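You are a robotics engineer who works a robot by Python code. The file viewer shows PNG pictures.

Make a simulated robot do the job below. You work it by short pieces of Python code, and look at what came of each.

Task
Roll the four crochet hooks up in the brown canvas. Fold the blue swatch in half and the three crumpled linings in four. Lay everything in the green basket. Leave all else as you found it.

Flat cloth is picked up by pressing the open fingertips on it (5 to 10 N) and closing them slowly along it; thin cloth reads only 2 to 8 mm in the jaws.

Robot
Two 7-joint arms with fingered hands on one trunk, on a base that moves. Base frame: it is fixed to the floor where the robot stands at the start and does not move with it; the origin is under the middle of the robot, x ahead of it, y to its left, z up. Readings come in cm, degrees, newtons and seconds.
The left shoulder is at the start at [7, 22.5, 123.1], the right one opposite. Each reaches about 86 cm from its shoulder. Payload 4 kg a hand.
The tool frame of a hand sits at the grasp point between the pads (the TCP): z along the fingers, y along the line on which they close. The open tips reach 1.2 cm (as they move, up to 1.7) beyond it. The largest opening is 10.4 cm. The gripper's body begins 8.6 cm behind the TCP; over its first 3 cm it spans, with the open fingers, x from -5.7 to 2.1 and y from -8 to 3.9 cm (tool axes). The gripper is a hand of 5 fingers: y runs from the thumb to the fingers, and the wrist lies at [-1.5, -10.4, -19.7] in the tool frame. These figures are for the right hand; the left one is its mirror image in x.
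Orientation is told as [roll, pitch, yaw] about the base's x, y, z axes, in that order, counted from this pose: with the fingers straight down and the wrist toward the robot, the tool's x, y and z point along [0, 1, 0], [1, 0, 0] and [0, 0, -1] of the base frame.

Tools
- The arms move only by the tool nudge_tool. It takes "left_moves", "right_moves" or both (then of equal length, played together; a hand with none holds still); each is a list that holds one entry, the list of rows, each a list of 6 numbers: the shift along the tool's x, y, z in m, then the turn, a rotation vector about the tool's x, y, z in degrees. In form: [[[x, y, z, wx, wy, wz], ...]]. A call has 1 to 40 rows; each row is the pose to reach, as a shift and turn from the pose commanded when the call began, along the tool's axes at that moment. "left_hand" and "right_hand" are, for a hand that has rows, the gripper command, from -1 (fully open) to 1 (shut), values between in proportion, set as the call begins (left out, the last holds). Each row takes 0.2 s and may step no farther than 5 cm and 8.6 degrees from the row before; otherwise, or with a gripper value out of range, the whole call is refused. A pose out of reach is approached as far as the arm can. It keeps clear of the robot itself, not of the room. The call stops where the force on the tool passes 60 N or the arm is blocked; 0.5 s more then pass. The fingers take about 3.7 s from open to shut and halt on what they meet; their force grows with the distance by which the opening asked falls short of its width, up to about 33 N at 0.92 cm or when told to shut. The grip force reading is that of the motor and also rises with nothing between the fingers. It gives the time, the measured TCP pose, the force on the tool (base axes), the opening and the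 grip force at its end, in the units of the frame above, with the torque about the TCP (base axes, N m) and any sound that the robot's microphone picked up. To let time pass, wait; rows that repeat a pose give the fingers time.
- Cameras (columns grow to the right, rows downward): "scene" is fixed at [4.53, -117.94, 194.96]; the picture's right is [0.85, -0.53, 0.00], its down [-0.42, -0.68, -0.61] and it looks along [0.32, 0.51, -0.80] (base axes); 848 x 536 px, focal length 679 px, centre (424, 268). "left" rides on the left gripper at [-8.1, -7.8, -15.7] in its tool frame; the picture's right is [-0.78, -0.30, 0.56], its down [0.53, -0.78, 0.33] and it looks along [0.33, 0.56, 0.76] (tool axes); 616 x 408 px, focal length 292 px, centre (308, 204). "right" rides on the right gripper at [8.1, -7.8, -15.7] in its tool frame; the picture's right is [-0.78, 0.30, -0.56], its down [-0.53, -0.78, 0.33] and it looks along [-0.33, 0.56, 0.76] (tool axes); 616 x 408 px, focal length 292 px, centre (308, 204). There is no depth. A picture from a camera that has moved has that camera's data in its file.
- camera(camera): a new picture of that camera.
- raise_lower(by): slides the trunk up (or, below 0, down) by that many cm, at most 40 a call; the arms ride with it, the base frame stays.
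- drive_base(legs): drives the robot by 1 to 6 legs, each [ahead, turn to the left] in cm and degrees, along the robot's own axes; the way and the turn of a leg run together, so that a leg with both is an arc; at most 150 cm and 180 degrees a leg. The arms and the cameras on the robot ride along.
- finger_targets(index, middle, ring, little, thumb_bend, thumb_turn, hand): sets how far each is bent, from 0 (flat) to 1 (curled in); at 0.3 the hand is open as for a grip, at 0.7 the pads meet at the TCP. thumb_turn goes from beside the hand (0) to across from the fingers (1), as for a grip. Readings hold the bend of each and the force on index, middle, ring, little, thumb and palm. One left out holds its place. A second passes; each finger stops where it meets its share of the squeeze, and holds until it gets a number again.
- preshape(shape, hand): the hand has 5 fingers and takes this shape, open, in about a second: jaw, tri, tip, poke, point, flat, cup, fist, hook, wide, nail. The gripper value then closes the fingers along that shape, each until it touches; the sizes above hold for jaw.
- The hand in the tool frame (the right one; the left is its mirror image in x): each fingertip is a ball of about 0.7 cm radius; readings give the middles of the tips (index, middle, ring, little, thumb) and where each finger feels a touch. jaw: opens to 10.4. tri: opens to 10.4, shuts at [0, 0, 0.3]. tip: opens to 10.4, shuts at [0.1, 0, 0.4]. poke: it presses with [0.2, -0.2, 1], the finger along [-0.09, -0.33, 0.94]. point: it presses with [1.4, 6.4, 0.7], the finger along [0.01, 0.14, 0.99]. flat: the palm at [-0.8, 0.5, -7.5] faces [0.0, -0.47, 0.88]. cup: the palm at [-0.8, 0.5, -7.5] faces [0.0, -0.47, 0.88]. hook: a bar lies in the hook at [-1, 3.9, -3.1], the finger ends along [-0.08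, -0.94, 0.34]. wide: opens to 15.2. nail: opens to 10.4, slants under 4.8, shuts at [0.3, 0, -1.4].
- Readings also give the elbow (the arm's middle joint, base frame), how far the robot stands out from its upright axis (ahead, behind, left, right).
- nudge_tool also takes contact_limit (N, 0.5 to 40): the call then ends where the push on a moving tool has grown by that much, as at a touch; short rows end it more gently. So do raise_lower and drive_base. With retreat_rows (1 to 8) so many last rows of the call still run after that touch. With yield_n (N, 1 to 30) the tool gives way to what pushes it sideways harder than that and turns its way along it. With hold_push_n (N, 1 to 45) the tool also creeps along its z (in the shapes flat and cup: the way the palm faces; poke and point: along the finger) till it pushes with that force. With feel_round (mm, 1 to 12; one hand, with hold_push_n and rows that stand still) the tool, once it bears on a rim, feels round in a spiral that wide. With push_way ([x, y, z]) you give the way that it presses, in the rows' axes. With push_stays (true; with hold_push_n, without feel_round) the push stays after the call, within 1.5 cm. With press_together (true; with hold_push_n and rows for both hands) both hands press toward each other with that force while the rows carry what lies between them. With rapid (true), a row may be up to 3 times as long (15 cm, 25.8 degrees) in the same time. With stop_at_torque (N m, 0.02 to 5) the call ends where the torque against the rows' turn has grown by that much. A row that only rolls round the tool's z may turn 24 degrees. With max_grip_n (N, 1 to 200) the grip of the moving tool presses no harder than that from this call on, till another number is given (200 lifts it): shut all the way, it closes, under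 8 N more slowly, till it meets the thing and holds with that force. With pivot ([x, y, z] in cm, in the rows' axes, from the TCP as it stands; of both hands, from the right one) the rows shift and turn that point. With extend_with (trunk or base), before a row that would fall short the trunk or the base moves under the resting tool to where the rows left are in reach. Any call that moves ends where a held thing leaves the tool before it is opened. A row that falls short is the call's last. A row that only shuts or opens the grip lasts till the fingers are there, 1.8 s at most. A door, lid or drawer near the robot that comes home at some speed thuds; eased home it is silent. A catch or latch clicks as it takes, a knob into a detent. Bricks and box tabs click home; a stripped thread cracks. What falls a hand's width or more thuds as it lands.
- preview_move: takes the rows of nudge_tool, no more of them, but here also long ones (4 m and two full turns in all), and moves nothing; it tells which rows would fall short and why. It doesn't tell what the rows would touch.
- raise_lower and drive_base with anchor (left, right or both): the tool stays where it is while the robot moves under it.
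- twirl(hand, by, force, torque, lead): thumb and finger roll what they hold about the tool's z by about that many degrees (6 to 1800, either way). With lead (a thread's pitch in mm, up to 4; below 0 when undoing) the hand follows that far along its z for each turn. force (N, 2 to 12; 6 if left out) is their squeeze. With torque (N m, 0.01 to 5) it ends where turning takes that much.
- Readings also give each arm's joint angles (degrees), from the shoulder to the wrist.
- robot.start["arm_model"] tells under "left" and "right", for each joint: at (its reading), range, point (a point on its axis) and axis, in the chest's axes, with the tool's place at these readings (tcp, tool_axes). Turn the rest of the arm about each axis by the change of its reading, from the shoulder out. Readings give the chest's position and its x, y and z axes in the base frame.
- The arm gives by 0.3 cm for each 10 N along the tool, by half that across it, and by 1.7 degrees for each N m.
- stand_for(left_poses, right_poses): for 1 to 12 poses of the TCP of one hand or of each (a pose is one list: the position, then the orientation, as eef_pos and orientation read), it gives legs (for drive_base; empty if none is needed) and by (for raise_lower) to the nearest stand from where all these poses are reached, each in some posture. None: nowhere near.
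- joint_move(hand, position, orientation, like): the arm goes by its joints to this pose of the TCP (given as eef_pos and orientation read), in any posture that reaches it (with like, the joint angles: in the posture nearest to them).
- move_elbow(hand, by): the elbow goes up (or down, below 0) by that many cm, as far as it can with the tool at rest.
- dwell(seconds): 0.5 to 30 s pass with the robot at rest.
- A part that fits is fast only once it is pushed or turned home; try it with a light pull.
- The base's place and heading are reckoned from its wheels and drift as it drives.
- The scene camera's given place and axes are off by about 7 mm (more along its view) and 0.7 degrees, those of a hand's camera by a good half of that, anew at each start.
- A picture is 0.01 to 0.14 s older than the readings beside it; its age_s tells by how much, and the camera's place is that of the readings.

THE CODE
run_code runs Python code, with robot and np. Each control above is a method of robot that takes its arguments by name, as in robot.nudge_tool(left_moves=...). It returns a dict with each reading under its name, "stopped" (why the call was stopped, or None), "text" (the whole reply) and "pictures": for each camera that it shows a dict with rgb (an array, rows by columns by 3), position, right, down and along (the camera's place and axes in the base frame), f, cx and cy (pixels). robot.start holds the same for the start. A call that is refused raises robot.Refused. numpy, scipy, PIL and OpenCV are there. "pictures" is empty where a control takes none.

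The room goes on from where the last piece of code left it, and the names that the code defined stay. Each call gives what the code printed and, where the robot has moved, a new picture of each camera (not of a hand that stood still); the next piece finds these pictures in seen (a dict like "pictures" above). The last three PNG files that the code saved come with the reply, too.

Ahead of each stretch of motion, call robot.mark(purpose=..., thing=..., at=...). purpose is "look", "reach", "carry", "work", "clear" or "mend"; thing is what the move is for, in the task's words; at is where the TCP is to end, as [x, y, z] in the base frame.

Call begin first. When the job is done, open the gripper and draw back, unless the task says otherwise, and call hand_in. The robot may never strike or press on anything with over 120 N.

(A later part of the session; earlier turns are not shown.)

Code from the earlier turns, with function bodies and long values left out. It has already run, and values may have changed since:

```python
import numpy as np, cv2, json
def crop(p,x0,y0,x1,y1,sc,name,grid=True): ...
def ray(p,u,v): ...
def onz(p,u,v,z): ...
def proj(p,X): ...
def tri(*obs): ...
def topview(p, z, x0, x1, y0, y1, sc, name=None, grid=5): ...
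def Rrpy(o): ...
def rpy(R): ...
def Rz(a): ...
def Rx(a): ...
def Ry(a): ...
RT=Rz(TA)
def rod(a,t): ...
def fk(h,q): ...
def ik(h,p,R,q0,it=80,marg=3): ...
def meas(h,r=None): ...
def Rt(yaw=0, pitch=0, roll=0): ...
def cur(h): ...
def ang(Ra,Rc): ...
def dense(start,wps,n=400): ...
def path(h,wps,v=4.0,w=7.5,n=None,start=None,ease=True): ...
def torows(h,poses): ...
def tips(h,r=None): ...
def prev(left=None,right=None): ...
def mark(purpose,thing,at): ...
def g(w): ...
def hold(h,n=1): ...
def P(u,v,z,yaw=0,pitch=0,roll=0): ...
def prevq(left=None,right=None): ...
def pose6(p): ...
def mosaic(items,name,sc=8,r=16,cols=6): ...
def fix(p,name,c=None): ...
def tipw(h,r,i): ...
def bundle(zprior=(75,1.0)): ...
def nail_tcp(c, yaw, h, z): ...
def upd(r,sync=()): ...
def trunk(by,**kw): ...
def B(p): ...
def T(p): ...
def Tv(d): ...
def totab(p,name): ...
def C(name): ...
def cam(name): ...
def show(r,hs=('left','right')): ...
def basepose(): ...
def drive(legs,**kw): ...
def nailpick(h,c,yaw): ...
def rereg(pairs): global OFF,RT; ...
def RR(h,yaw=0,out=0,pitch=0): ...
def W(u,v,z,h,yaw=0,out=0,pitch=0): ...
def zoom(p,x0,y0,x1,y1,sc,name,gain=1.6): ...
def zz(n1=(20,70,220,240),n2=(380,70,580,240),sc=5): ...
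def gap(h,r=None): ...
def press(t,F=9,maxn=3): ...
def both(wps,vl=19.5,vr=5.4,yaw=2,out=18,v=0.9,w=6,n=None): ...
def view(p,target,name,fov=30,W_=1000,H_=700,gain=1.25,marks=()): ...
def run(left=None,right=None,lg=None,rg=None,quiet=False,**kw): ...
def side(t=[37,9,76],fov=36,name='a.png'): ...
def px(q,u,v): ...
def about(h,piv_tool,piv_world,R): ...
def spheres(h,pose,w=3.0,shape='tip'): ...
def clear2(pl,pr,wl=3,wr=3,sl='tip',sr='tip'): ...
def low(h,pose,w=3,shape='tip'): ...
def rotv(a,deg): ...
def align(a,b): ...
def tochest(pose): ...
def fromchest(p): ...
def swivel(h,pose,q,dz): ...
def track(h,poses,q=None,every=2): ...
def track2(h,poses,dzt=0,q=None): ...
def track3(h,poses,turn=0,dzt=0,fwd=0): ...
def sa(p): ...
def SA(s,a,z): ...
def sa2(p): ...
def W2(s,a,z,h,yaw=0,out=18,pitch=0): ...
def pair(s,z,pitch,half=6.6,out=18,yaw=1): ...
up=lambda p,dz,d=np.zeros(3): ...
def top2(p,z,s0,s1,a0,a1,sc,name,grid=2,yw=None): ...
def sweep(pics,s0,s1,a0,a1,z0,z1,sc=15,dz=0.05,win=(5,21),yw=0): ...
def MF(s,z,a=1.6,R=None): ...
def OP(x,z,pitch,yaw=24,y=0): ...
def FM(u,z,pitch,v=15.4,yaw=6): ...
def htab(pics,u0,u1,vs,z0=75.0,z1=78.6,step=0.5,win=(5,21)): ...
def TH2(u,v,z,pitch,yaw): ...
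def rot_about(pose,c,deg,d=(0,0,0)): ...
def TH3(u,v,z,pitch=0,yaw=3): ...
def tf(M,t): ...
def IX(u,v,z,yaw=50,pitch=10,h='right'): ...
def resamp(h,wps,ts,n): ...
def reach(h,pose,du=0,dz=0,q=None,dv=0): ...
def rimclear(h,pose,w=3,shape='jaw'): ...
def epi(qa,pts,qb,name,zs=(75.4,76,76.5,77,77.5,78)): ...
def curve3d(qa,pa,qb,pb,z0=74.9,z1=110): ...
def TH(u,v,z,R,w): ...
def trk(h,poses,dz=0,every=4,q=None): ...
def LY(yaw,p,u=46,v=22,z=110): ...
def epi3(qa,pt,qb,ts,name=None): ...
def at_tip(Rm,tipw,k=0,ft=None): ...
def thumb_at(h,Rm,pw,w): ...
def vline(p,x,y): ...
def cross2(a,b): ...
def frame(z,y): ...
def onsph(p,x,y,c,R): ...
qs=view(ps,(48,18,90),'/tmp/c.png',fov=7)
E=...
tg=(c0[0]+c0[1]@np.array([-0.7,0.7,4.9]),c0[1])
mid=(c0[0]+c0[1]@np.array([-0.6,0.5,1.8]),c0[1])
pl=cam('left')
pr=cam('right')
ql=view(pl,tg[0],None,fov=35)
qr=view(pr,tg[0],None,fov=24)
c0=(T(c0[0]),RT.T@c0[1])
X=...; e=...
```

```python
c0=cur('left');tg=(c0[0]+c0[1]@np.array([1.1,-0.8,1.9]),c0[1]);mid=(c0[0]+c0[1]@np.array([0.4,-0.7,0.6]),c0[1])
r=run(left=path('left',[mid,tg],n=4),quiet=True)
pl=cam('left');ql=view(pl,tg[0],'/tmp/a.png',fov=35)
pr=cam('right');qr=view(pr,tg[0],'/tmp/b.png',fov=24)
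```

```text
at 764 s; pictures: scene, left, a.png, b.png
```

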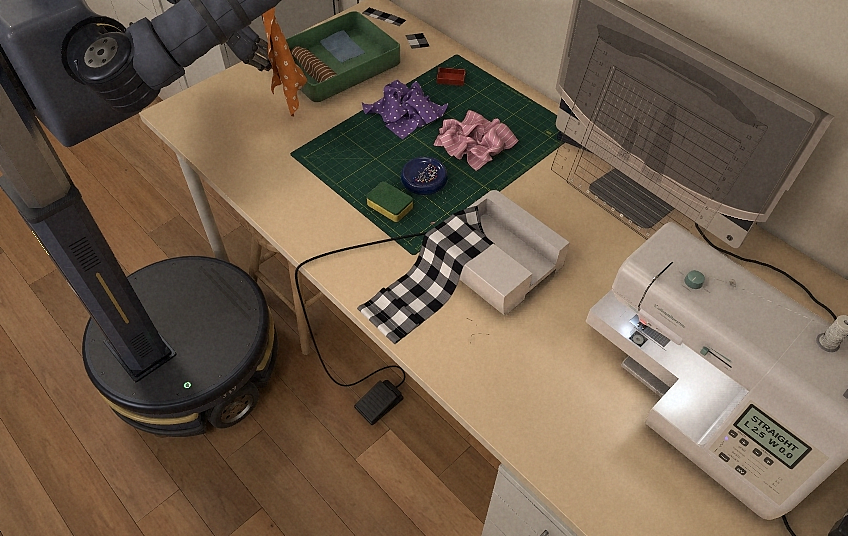

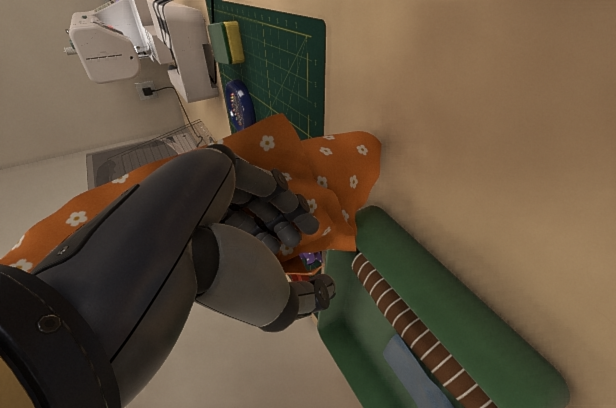

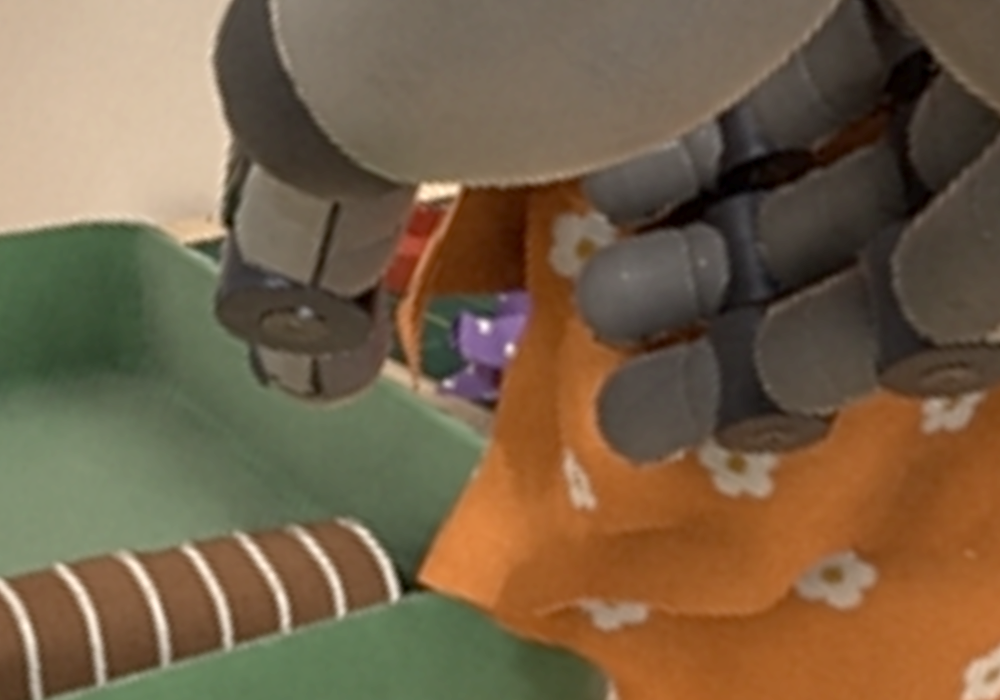

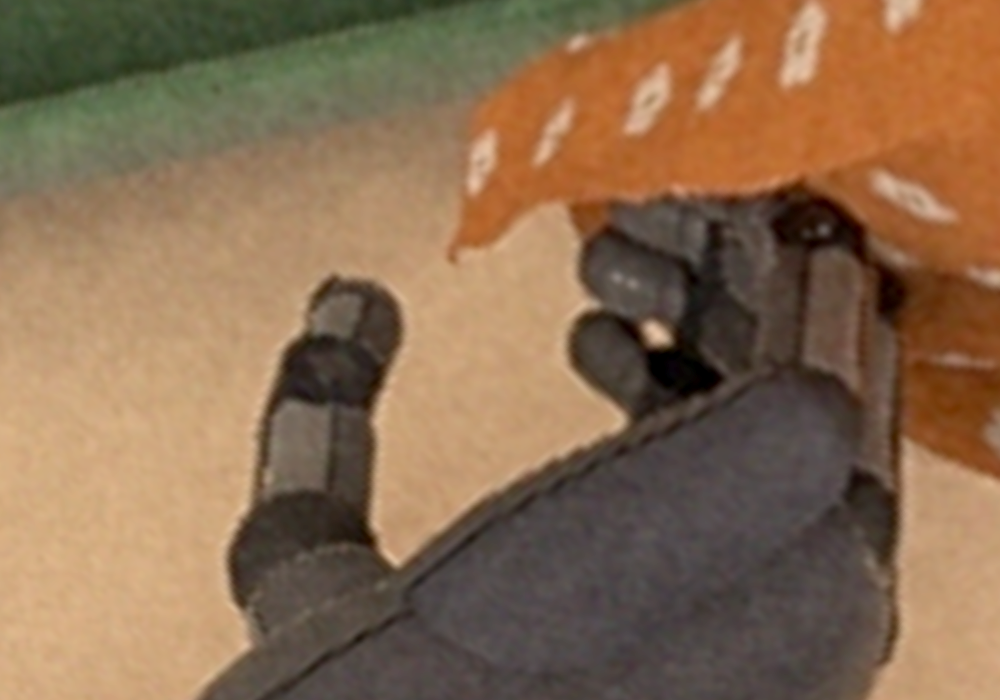

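```python
c0=cur('left');print(c0[0],c0[1].round(2))
X,e=tri((ql,417,390),(qr,452,260));print(X,e,((X-c0[0])@c0[1]).round(1))
Rn=frame((0.96,-0.22,-0.12),(-0.25,-0.95,-0.12));tg=(np.array([51.0,19.3,88.9]),Rn)
w_=path('left',[tg],w=6);trk('left',w_,every=2);print(low('left',tg,3,'jaw'),clear2(tg,cur('right'),3,0,'jaw','jaw'))
```

```text
[52.02042241 19.36964441 88.69151648] [[ 0.63 -0.23  0.74]
 [-0.32 -0.95 -0.03]
 [ 0.71 -0.21 -0.67]]
[53.8  19.57 87.67] [0.11, 0.11] [ 0.3 -0.4  2. ]
0 [  70   47 -100  115   37  -29  -35] err 0.0 elb(chest) [29. 45. -9.] wr [ 40.  18. -18.]
2 [ 60  50 -93 116  21 -25 -32] err 0.0 elb(chest) [ 27.  47. -12.] wr [ 38.  19. -20.]
4 [ 45  52 -82 116   2 -18 -29] err 0.0 elb(chest) [ 23.  47. -15.] wr [ 36.  20. -24.]
6 [ 27  50 -66 113 -15  -8 -28] err 0.0 elb(chest) [ 18.  47. -20.] wr [ 35.  21. -27.]
8 [ 18  47 -57 111 -22  -1 -30] err 0.0 elb(chest) [ 15.  45. -22.] wr [ 34.  22. -29.]
80.52 (16.3, [49.0, 16.0, 93.0])
at 764 s; pictures: none, as the robot has not moved
```

```python
Rn=frame((0.92,-0.30,-0.26),(-0.3,-0.95,-0.05));tg=(np.array([51.3,19.2,89.3]),Rn)
w_=path('left',[tg],w=6);trk('left',w_,every=2)
mark('mend','orange lining',tg[0])
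r=run(left=w_+[tg]*2)
pl=cam('left');ql=view(pl,tg[0],'/tmp/a.png',fov=35)
pr=cam('right');qr=view(pr,tg[0],'/tmp/b.png',fov=24)
```

```text
0 [  70   47 -100  114   38  -28  -35] err 0.0 elb(chest) [29. 45. -9.] wr [ 40.  18. -18.]
2 [ 62  51 -95 115  25 -21 -34] err 0.0 elb(chest) [ 27.  47. -11.] wr [ 39.  20. -20.]
4 [ 49  53 -85 114  12 -11 -33] err 0.0 elb(chest) [ 23.  48. -14.] wr [ 38.  22. -23.]
6 [ 36  52 -73 111   3  -1 -35] err 0.0 elb(chest) [ 20.  47. -17.] wr [ 37.  23. -26.]
7 [ 34  52 -71 110   2   1 -36] err 0.0 elb(chest) [ 20.  47. -18.] wr [ 37.  23. -27.]
t 767.1 stopped: None chest z 122.87
  left uvz [51.28 19.14 89.4 ] rpy [  75.1    2.8 -108.5] F [3.5 2.1 0.2] w 2.82 gf 0.2 ff [0.0, 0.1, 0.0, 0.0, 0.0, 0.0]
    idx [50.81 17.17 88.64] thb [52.26 21.11 89.38] mid [51.2 16.9 90.3] q [33, 52, -71, 111, 2, 0, -36] elb [ 19.  58. 105.]
  | stops so far: 1
at 767 s; pictures: scene, left, a.png, b.png
```

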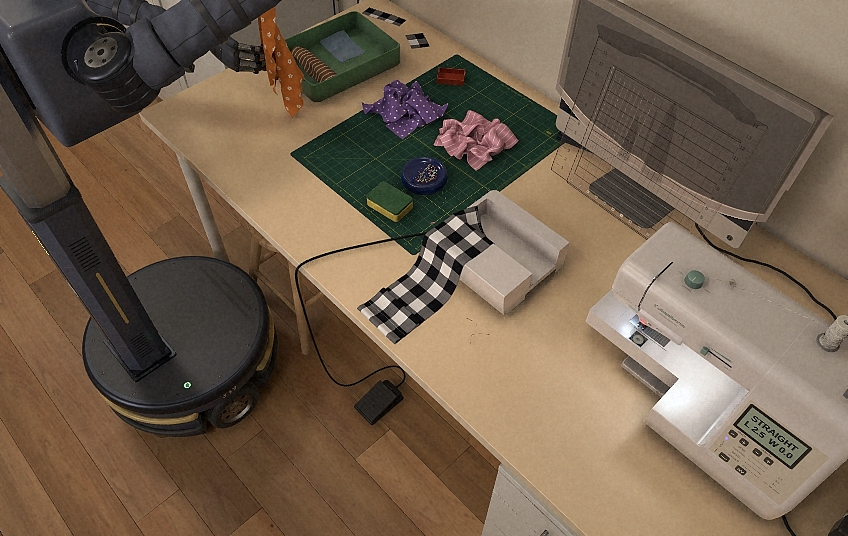

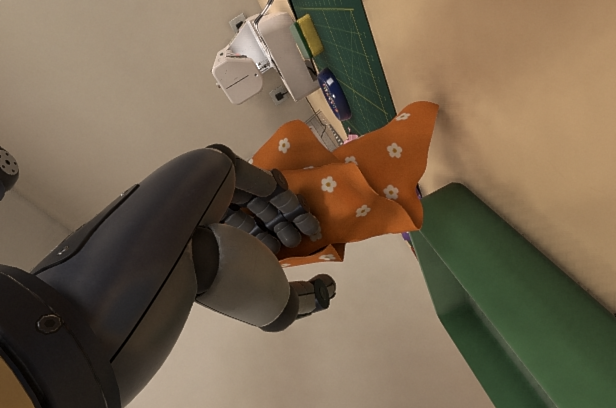

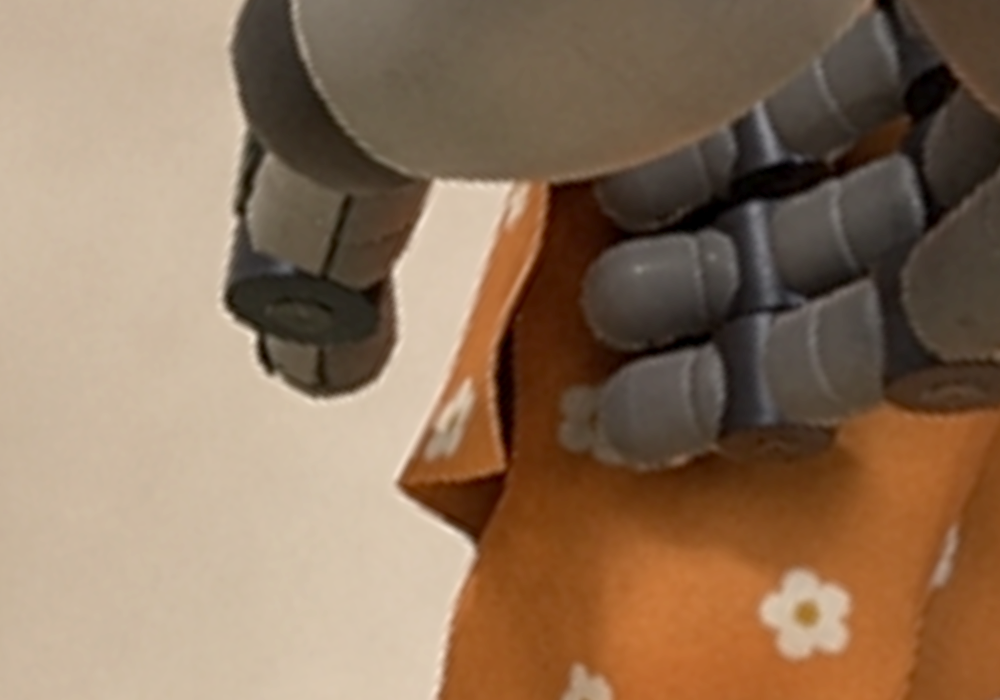

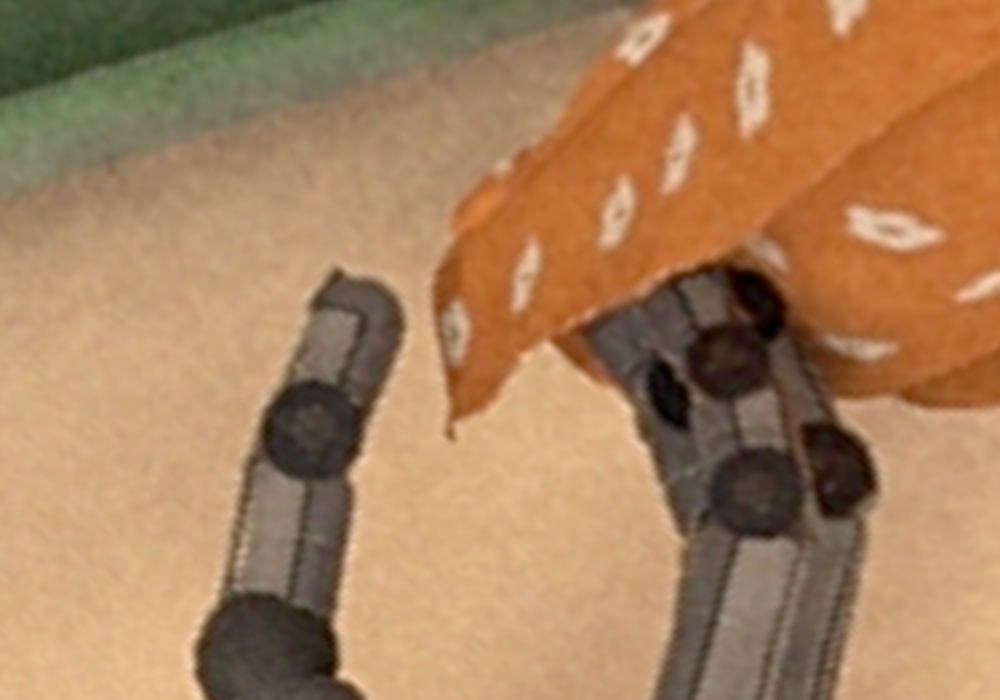

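```python
c0=cur('left')
X,e=tri((ql,503,470),(qr,450,437));tt=(X-c0[0])@c0[1];print(X,e,tt.round(1))
for X,e in curve3d(ql,[(495,380),(520,290),(545,200)],qr,[(450,437),(490,400),(525,350),(620,305),(720,255)]): print(X,e,((X-c0[0])@c0[1]).round(1))
```

```text
[50.31 20.31 87.74] [0.16, 0.16] [-1.9 -0.7 -0.8]
[50.47 20.07 88.76] [0.0, 0.0] [-0.8 -0.5 -0.9]
[50.63 19.52 89.88] [0.0, 0.0] [ 0.4 -0.1 -0.9]
[50.96 18.77 91.16] [0.0, 0.0] [ 1.8  0.4 -0.7]
at 767 s; pictures: none, as the robot has not moved
```

```python
tg=(c0[0]+c0[1]@np.array([-0.3,0,0.2]),c0[1])
r=run(left=[tg]*9,lg=1,max_grip_n=20)
pl=cam('left');ql=view(pl,tg[0],'/tmp/a.png',fov=45)
pr=cam('right');qr=view(pr,tg[0],'/tmp/b.png',fov=30)
```

```text
t 769.4 stopped: None chest z 122.87
  left uvz [51.37 19.1  89.09] rpy [  75.1    2.8 -108.5] F [ 2.3  1.4 -0.4] w 0.0 gf 19.9 ff [0.0, 0.0, 0.0, 0.0, 0.1, 0.0]
    idx [51.54 19.01 88.08] thb [51.85 19.5  89.22] mid [51.9 18.5 90.1] q [33, 52, -71, 110, 2, 0, -36] elb [ 19.  58. 105.]
  | stops so far: 1
at 770 s; pictures: scene, left, a.png, b.png
```

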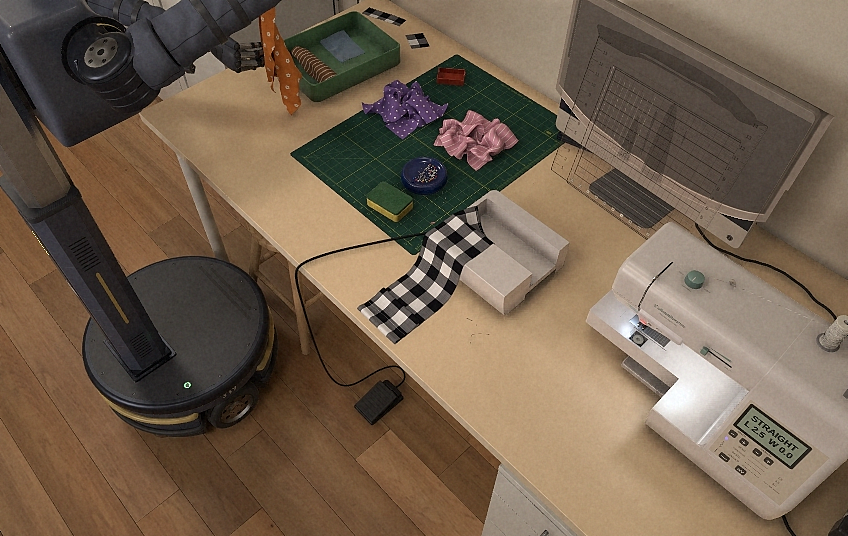

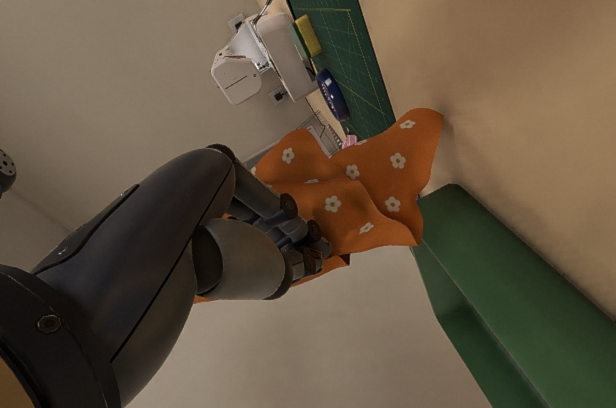

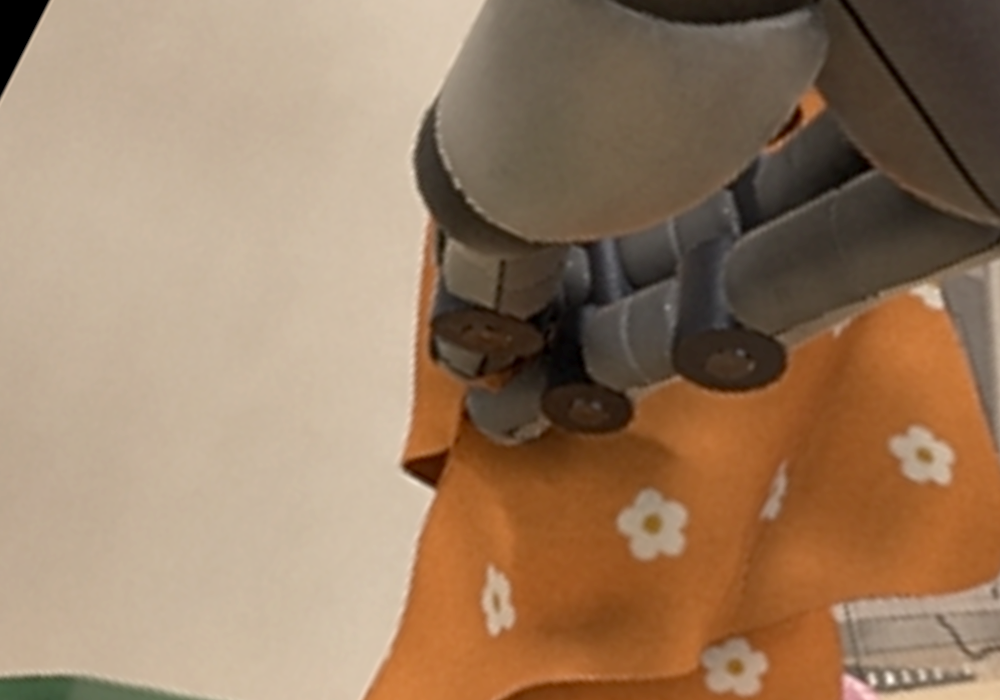

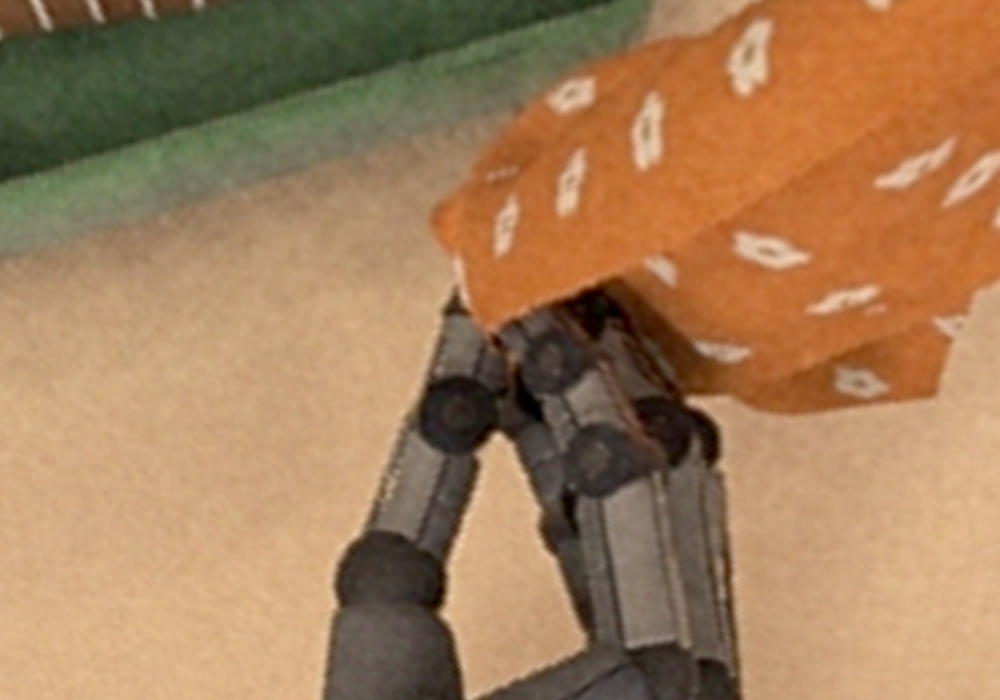

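```python
tR=W(52,18,106,'right',88,0,0);tL=(np.array([30,18,106.]),Ry(0)@Rt(-92,0))
n=18
a_=resamp('left',[cur('left'),(np.array([42,19.5,97.]),Ry(-30)@Rt(-100,5)),tL],[0,0.5,1],n);b_=resamp('right',[cur('right'),W(51.5,15,110,'right',42,0,4),tR],[0,0.5,1],n)
print([ (round(float(np.linalg.norm(x[0]-y[0])),1),clear2(x,y,0,0,'jaw','jaw')[0]) for x,y in zip(a_,b_)])
trk('left',a_,every=3);trk('right',b_)
```

```text
[(22.4, 14.8), (21.8, 13.9), (21.1, 13.0), (20.2, 11.9), (19.4, 10.9), (18.6, 9.9), (17.8, 9.1), (17.1, 8.6), (16.7, 8.3), (16.5, 8.5), (16.5, 8.9), (16.8, 9.2), (17.4, 9.3), (18.2, 9.6), (19.1, 9.3), (20.2, 9.2), (21.1, 9.2), (22.0, 9.4)]
0 [ 36  53 -74 113   4  -3 -34] err 0.0 elb(chest) [ 20.  48. -17.] wr [ 36.  23. -25.]
3 [ 52  56 -86 123  18 -21 -30] err 0.0 elb(chest) [ 23.  49. -12.] wr [ 35.  21. -19.]
6 [ 67  54 -90 132  41 -42 -26] err 0.0 elb(chest) [26. 48. -8.] wr [ 34.  18. -11.]
9 [ 77  51 -87 136  63 -56 -19] err 0.0 elb(chest) [29. 47. -5.] wr [34. 16. -5.]
12 [ 81  52 -83 138  81 -59 -15] err 0.0 elb(chest) [29. 47. -3.] wr [33. 17. -1.]
15 [ 84  52 -79 140  93 -61  -9] err 0.0 elb(chest) [29. 47. -2.] wr [32. 17.  2.]
17 [ 85  52 -77 141  98 -61  -6] err 0.0 elb(chest) [29. 47. -2.] wr [32. 17.  3.]
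0 [110  18 -96 103  79 -86  90] err 0.0 elb(chest) [ 37. -31.  11.] wr [43.  0.  9.]
4 [107  22 -94 105  77 -76  72] err 0.0 elb(chest) [ 37. -33.   9.] wr [43. -2.  9.]
8 [102  26 -92 104  81 -63  44] err 0.0 elb(chest) [ 37. -35.   6.] wr [45. -5.  7.]
12 [ 96  25 -89  97  92 -58   9] err 0.0 elb(chest) [ 38. -35.   3.] wr [49. -6.  5.]
16 [ 91  22 -85  90 101 -59 -18] err 0.0 elb(chest) [ 38. -33.   1.] wr [52. -5.  3.]
17 [ 90  21 -85  88 103 -60 -22] err 0.0 elb(chest) [ 39. -32.   0.] wr [52. -5.  3.]
at 770 s; pictures: none, as the robot has not moved
```

```python
tR=W(53.5,16,106,'right',88,0,0);tL=(np.array([31.5,16,106.]),Ry(0)@Rt(-92,0))
a_=resamp('left',[cur('left'),(np.array([42.5,18.5,97.]),Ry(-28)@Rt(-100,5)),tL],[0,0.5,1],n);b_=resamp('right',[cur('right'),W(52.2,14,110,'right',42,0,4),tR],[0,0.5,1],n)
mark('mend','orange lining',tL[0])
r=run(left=a_+[tL]*2,right=b_+[tR]*2)
pl=cam('left');ql=view(pl,(42,16,90),'/tmp/a.png',fov=70)
pr=cam('right');qr=view(pr,(42,16,90),'/tmp/b.png',fov=70)
ps=cam('scene');qs=view(ps,(42,16,88),'/tmp/c.png',fov=15)
```

```text
t 774.1 stopped: None chest z 122.92
  left uvz [ 31.44  15.84 106.01] rpy [  0.2   0.4 -92.3] F [2.3 1.1 0. ] w 0.0 gf 20.0 ff [0.0, 0.0, 0.1, 0.0, 0.1, 0.1]
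    idx [ 30.66  15.83 105.58] thb [ 31.72  16.02 105.85] mid [ 32.4  15.3 105.4] q [85, 47, -78, 137, 96, -62, -4] elb [ 30.  57. 121.]
  right uvz [ 53.51  15.97 105.91] rpy [ 0.1 -0.1 88. ] F [ 0.5 -0.8  0.2] w 0.0 gf 20.6 ff [0.0, 0.1, 0.0, 0.1, 0.1, 0.0]
    idx [ 52.76  16.2  105.48] thb [ 53.37  15.55 105.75] mid [ 54.5  15.6 105.8] q [89, 23, -84, 87, 104, -62, -26] elb [ 40. -22. 123.]
  | stops so far: 1
at 775 s; pictures: scene, right, left, a.png, b.png, c.png
```

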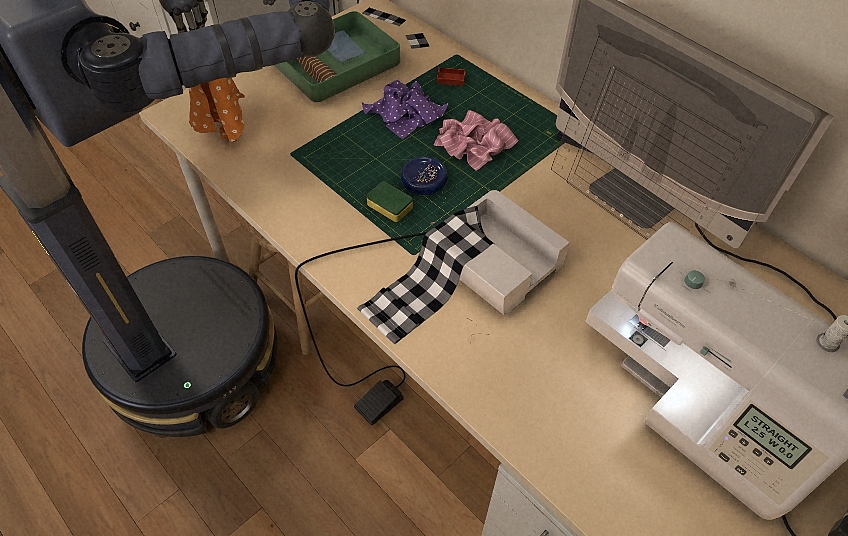

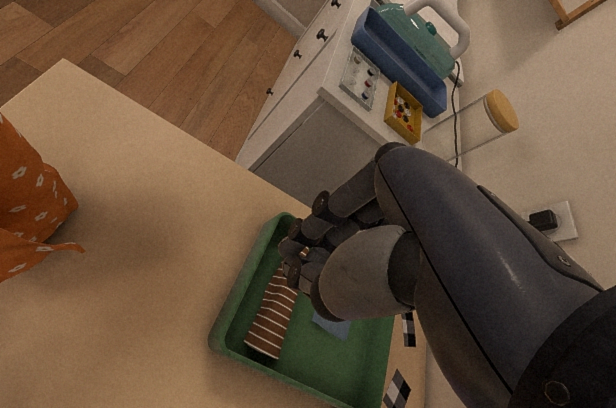

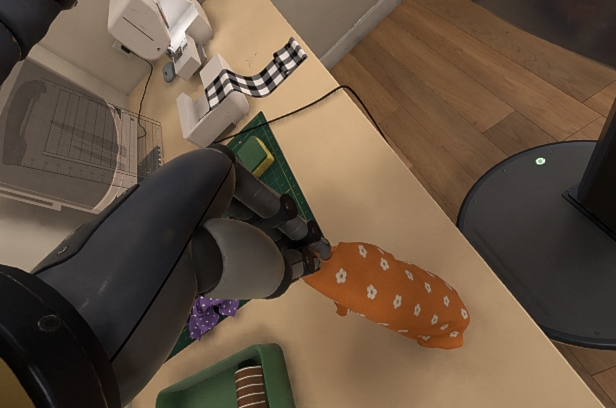

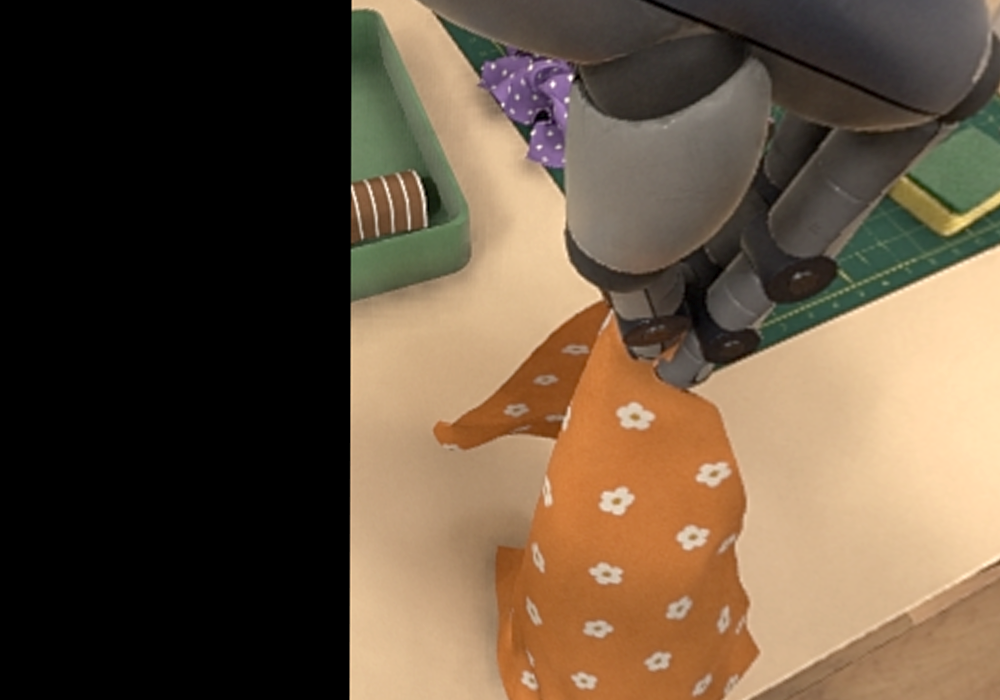

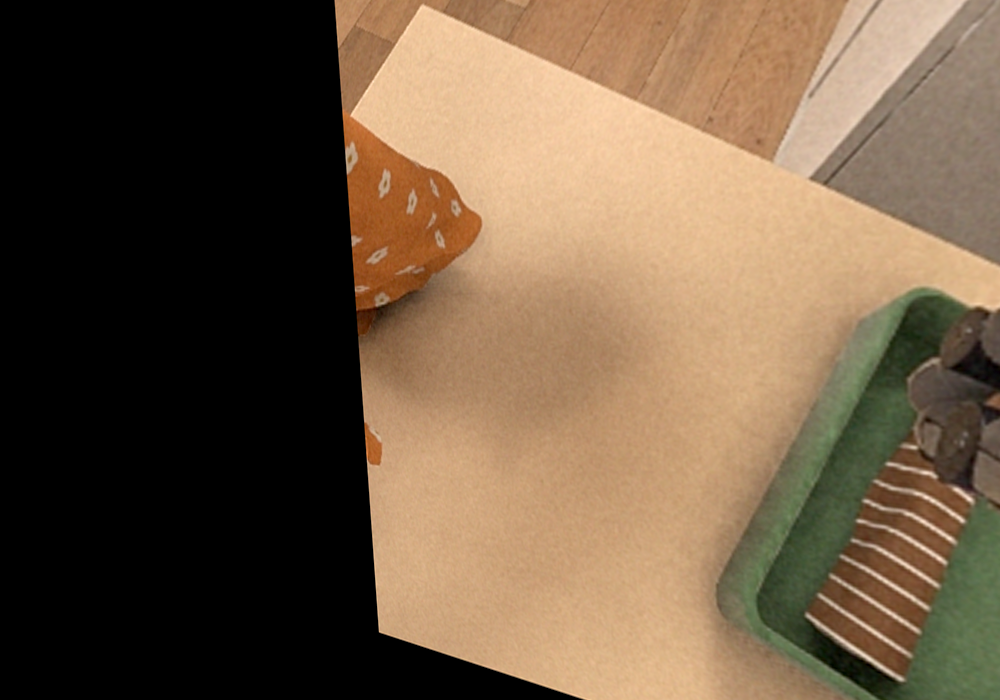

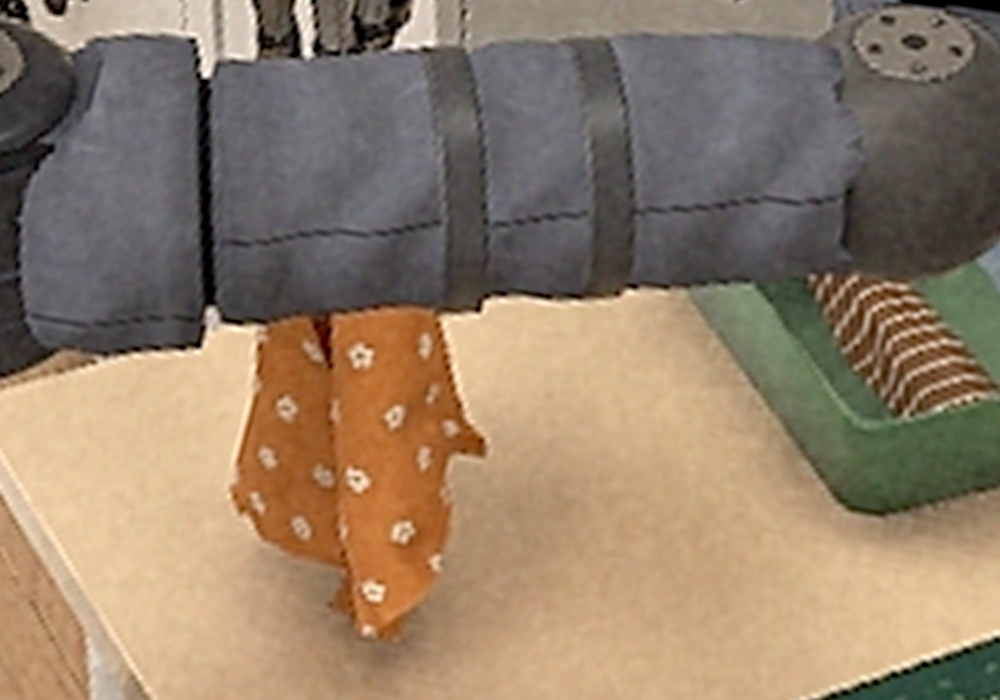

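```python
ql=view(pl,(37,15,85),'/tmp/a.png',fov=26);qr=view(pr,(37,15,85),'/tmp/b.png',fov=26);qs=view(ps,(37,15,85),'/tmp/c.png',fov=6)
```

```text
at 775 s; pictures: a.png, b.png, c.png
```

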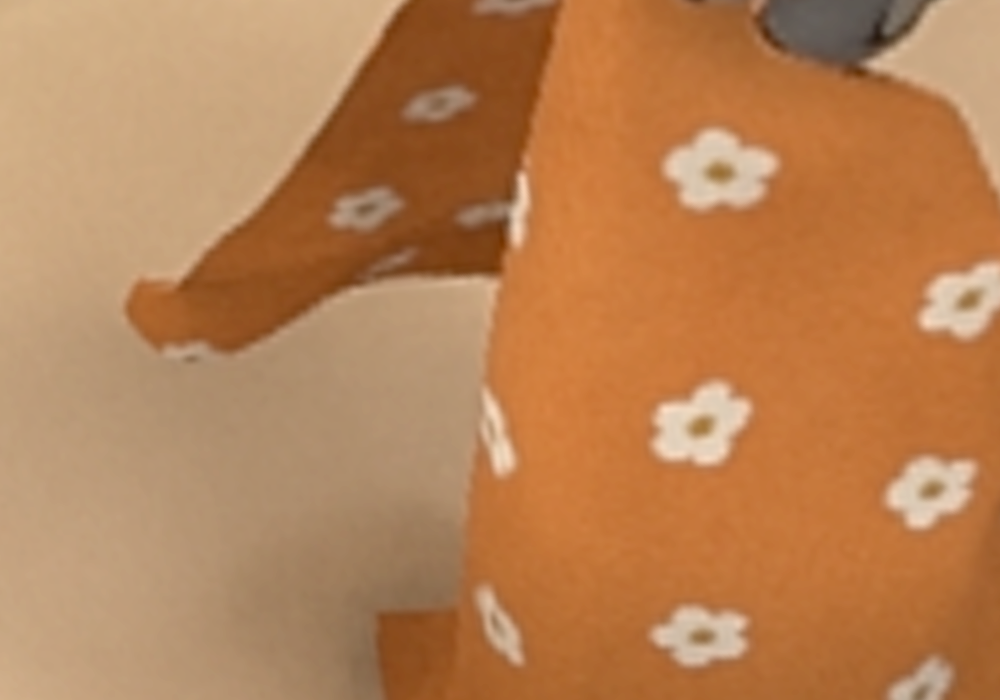

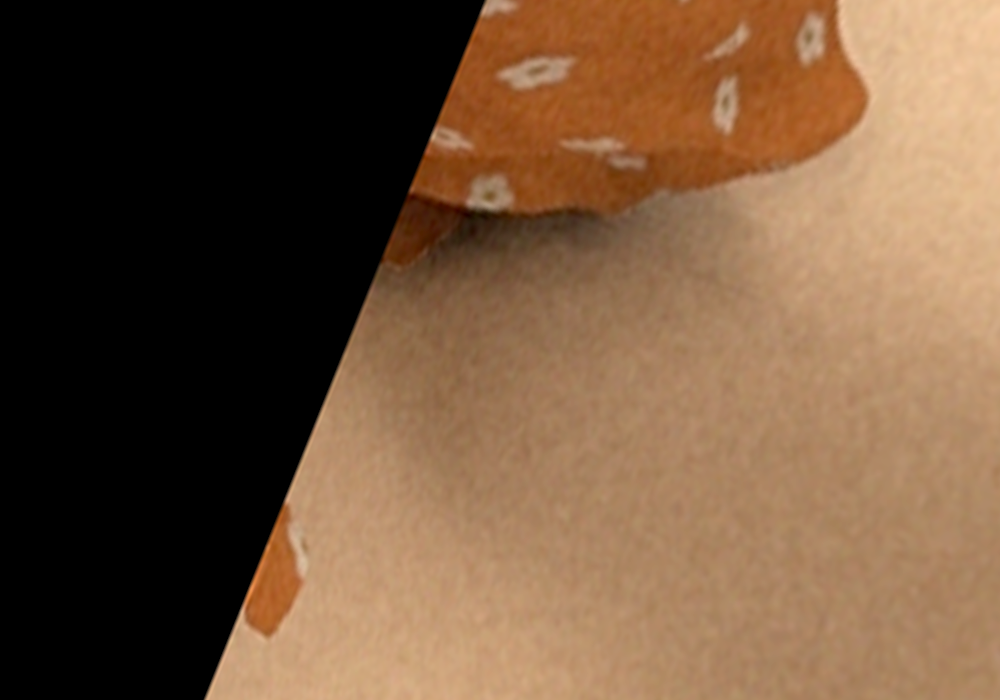

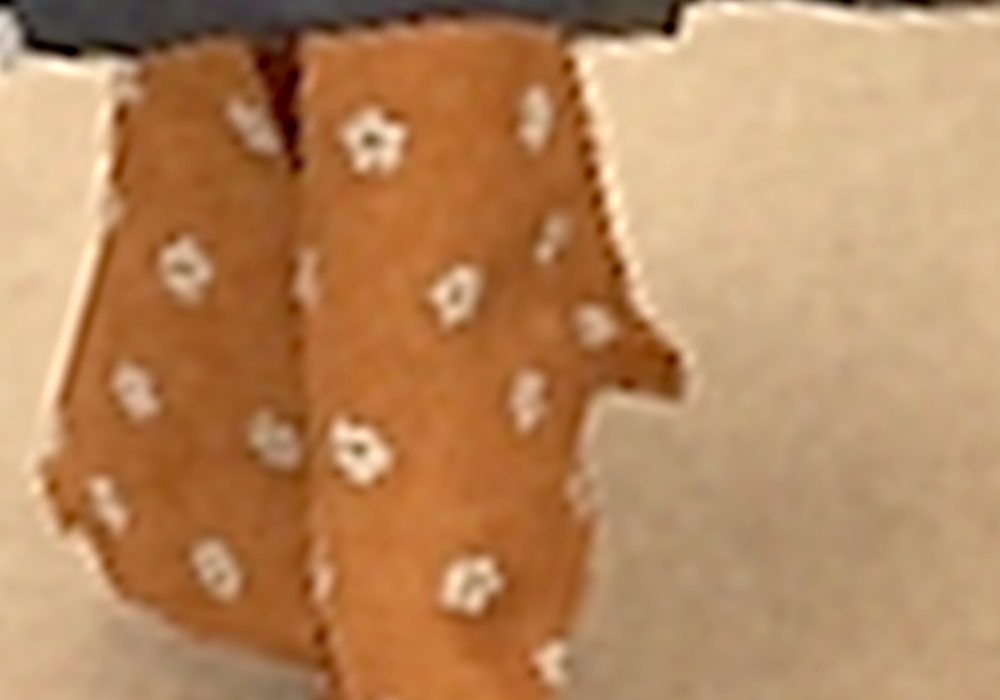

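```python
print('tip',tri((ql,135,282),(qr,268,636)),tri((ql,135,282),(qs,684,400)),tri((qr,268,636),(qs,684,400)))
print('fl',tri((ql,190,354),(qr,300,548)),tri((ql,190,354),(qs,640,335)))
for a,b in [((365,208),(596,326)),((438,104),(551,240)),((512,0),(536,118)),((388,262),(527,402)),((483,213),(455,294)),((483,213),(527,402))]: print(a,b,tri((ql,*a),(qs,*b)))
print(curve3d(ql,[(182,286),(245,218),(320,130),(400,8)],qs,[(684,360),(645,315),(615,220),(590,130),(572,45)]))
print(curve3d(ql,[(235,350),(330,295),(420,276),(495,273)],qs,[(684,400),(600,392),(585,440),(590,500),(592,560),(565,660)]))
```

```text
tip (array([40.23, 14.53, 86.81]), [5.6, 5.6]) (array([43.63, 19.35, 79.37]), [0.97, 0.97]) (array([38.89,  9.3 , 87.17]), [0.58, 0.58])
fl (array([39.07, 15.01, 85.01]), [4.87, 4.87]) (array([41.84, 19.33, 80.9 ]), [0.07, 0.07])
(365, 208) (596, 326) (array([39.99, 15.58, 84.85]), [0.84, 0.84])
(438, 104) (551, 240) (array([38.87, 14.31, 88.42]), [1.25, 1.25])
(512, 0) (536, 118) (array([38.07, 13.38, 92.06]), [1.17, 1.17])
(388, 262) (527, 402) (array([38.94, 15.59, 83.55]), [1.23, 1.23])
(483, 213) (455, 294) (array([37.09, 14.57, 87.42]), [1.27, 1.27])
(483, 213) (527, 402) (array([38.21, 13.89, 84.98]), [1.21, 1.21])
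[(array([40.64, 19.39, 86.49]), [0.0, 0.0]), (array([39.83, 18.22, 89.17]), [0.01, 0.01]), (array([39.46, 16.66, 90.55]), [0.35, 0.35]), (array([39.17, 14.91, 92.19]), [0.88, 0.88])]
[(array([41.9 , 18.39, 79.95]), [0.01, 0.01]), (array([41.17, 16.37, 81.59]), [0.01, 0.01]), (array([39.89, 14.96, 83.07]), [0.0, 0.0]), (array([38.68, 14.  , 84.2 ]), [0.01, 0.01])]
at 775 s; pictures: none, as the robot has not moved
```

```python
upd(robot.dwell(seconds=2))
pl=cam('left');pr=cam('right');ps=cam('scene')
ql=view(pl,(34,15,85),'/tmp/a.png',fov=42);qr=view(pr,(37,15,85),'/tmp/b.png',fov=42);qs=view(ps,(35,15,85),'/tmp/c.png',fov=9)
```

```text
at 780 s; pictures: scene, a.png, b.png, c.png
```

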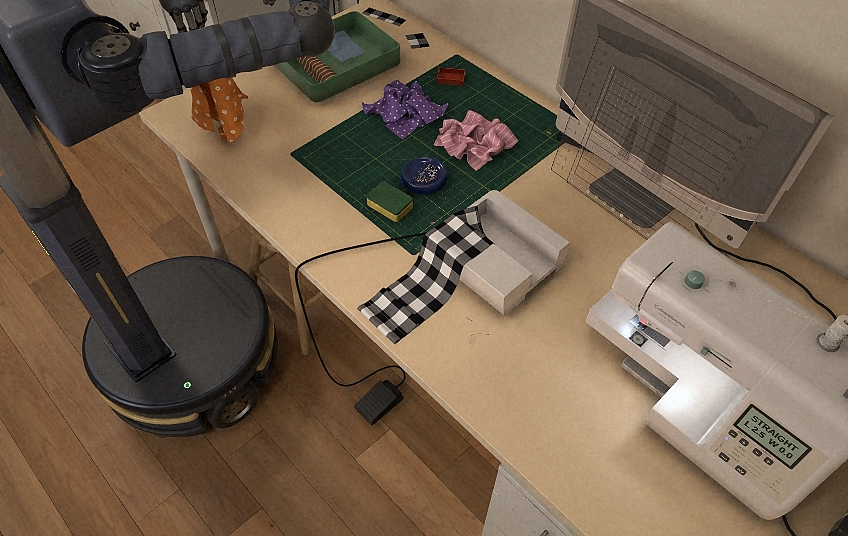

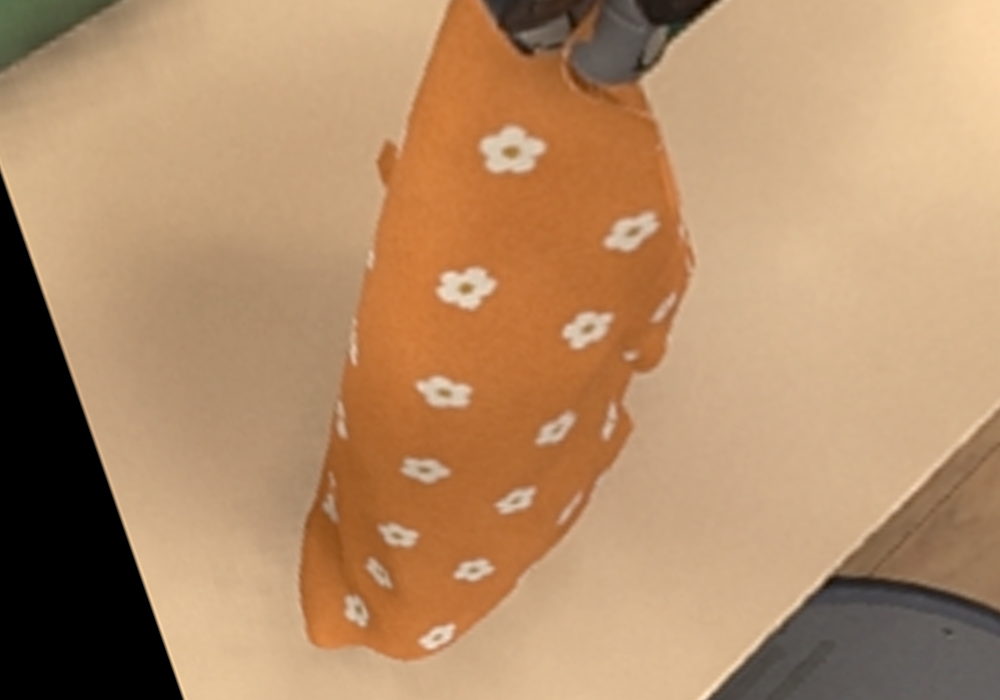

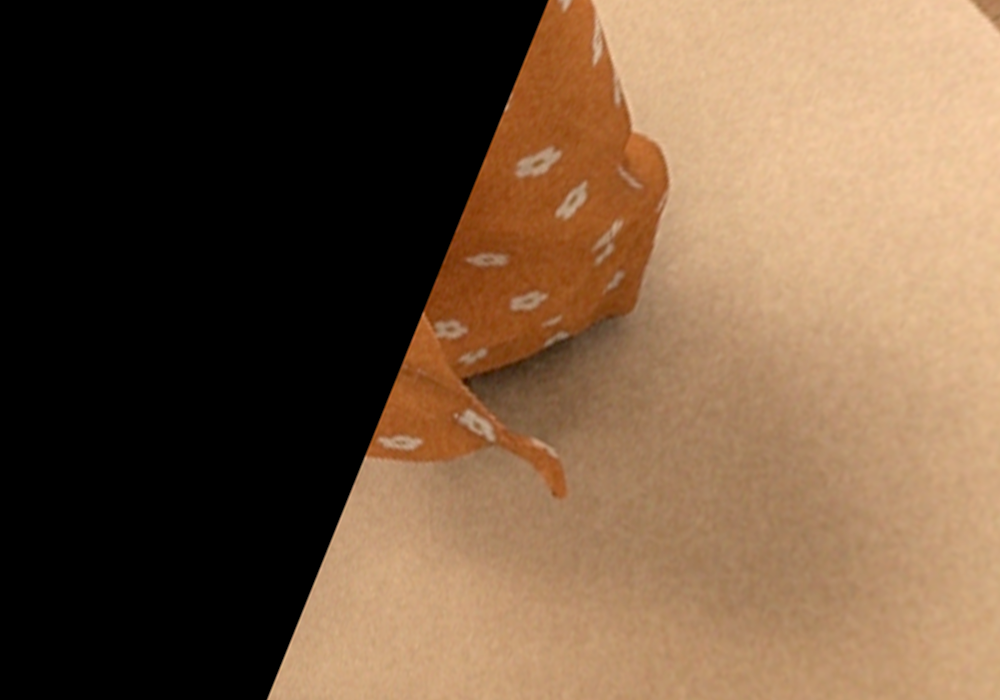

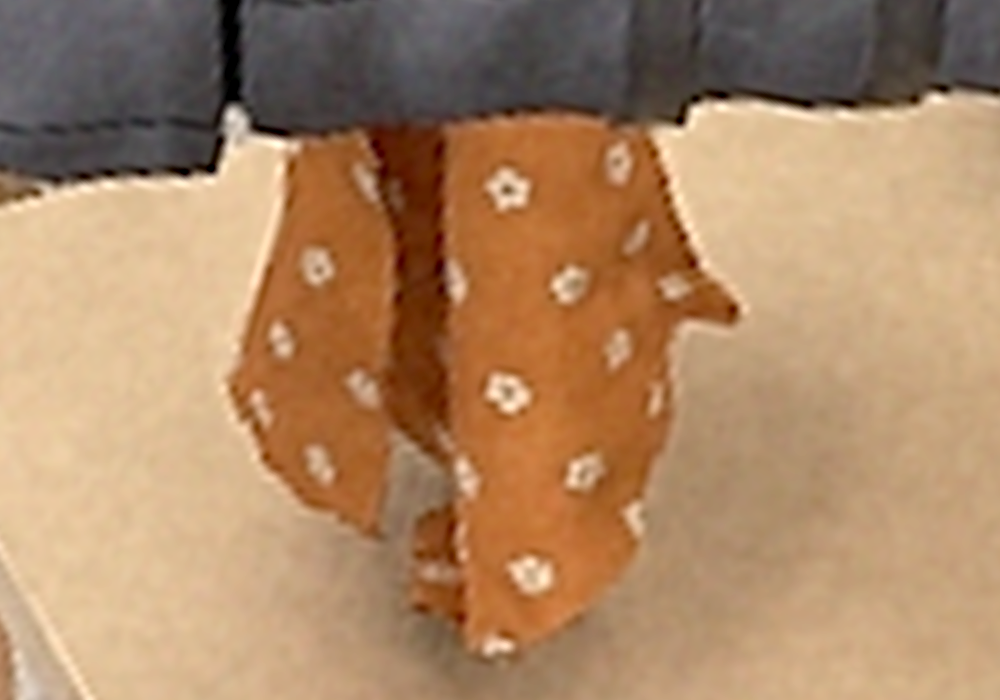

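```python
print('tip',tri((ql,388,142),(qr,560,497),(qs,738,320)),tri((qr,560,497),(qs,738,320)))
print('g1',tri((qr,476,426),(qs,675,287)),'n',tri((qr,400,442),(qs,618,348)),tri((qr,400,442),(qs,637,238)),tri((qr,400,442),(qs,569,285)))
print('e1',tri((qr,545,447),(ql,383,175)))
print('C',onsph(qs,375,533,cur('left')[0],24).round(1))
for a in [(425,318),(465,380),(500,425),(540,440),(530,465),(490,447),(440,462),(370,457)]:
    print(a,[onz(qr,*a,z).round(1).tolist() for z in (83,85,87)])
```

```text
tip (array([41.53, 13.53, 85.4 ]), [0.32, 0.42, 0.18]) (array([41.65, 13.9 , 85.01]), [0.19, 0.19])
g1 (array([39.19, 12.77, 87.68]), [0.17, 0.17]) n (array([37.61, 11.33, 86.75]), [0.54, 0.54]) (array([38.28, 11.22, 90.39]), [0.73, 0.73]) (array([37.22, 11.71, 88.48]), [1.44, 1.44])
e1 (array([40.28, 14.28, 86.18]), [0.0, 0.0])
C [29.9 11.7 82.4]
(425, 318) [[34.4, 14.0, 83.0], [35.0, 13.7, 85.0], [35.6, 13.5, 87.0]]
(465, 380) [[36.7, 13.9, 83.0], [37.2, 13.7, 85.0], [37.7, 13.4, 87.0]]
(500, 425) [[38.4, 14.0, 83.0], [38.8, 13.8, 85.0], [39.2, 13.5, 87.0]]
(540, 440) [[39.5, 14.8, 83.0], [39.8, 14.5, 85.0], [40.2, 14.2, 87.0]]
(530, 465) [[40.0, 14.1, 83.0], [40.3, 13.8, 85.0], [40.6, 13.6, 87.0]]
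(490, 447) [[38.8, 13.4, 83.0], [39.2, 13.2, 85.0], [39.6, 12.9, 87.0]]
(440, 462) [[38.4, 11.9, 83.0], [38.8, 11.8, 85.0], [39.2, 11.6, 87.0]]
(370, 457) [[37.1, 10.3, 83.0], [37.6, 10.2, 85.0], [38.0, 10.1, 87.0]]
at 780 s; pictures: none, as the robot has not moved
```

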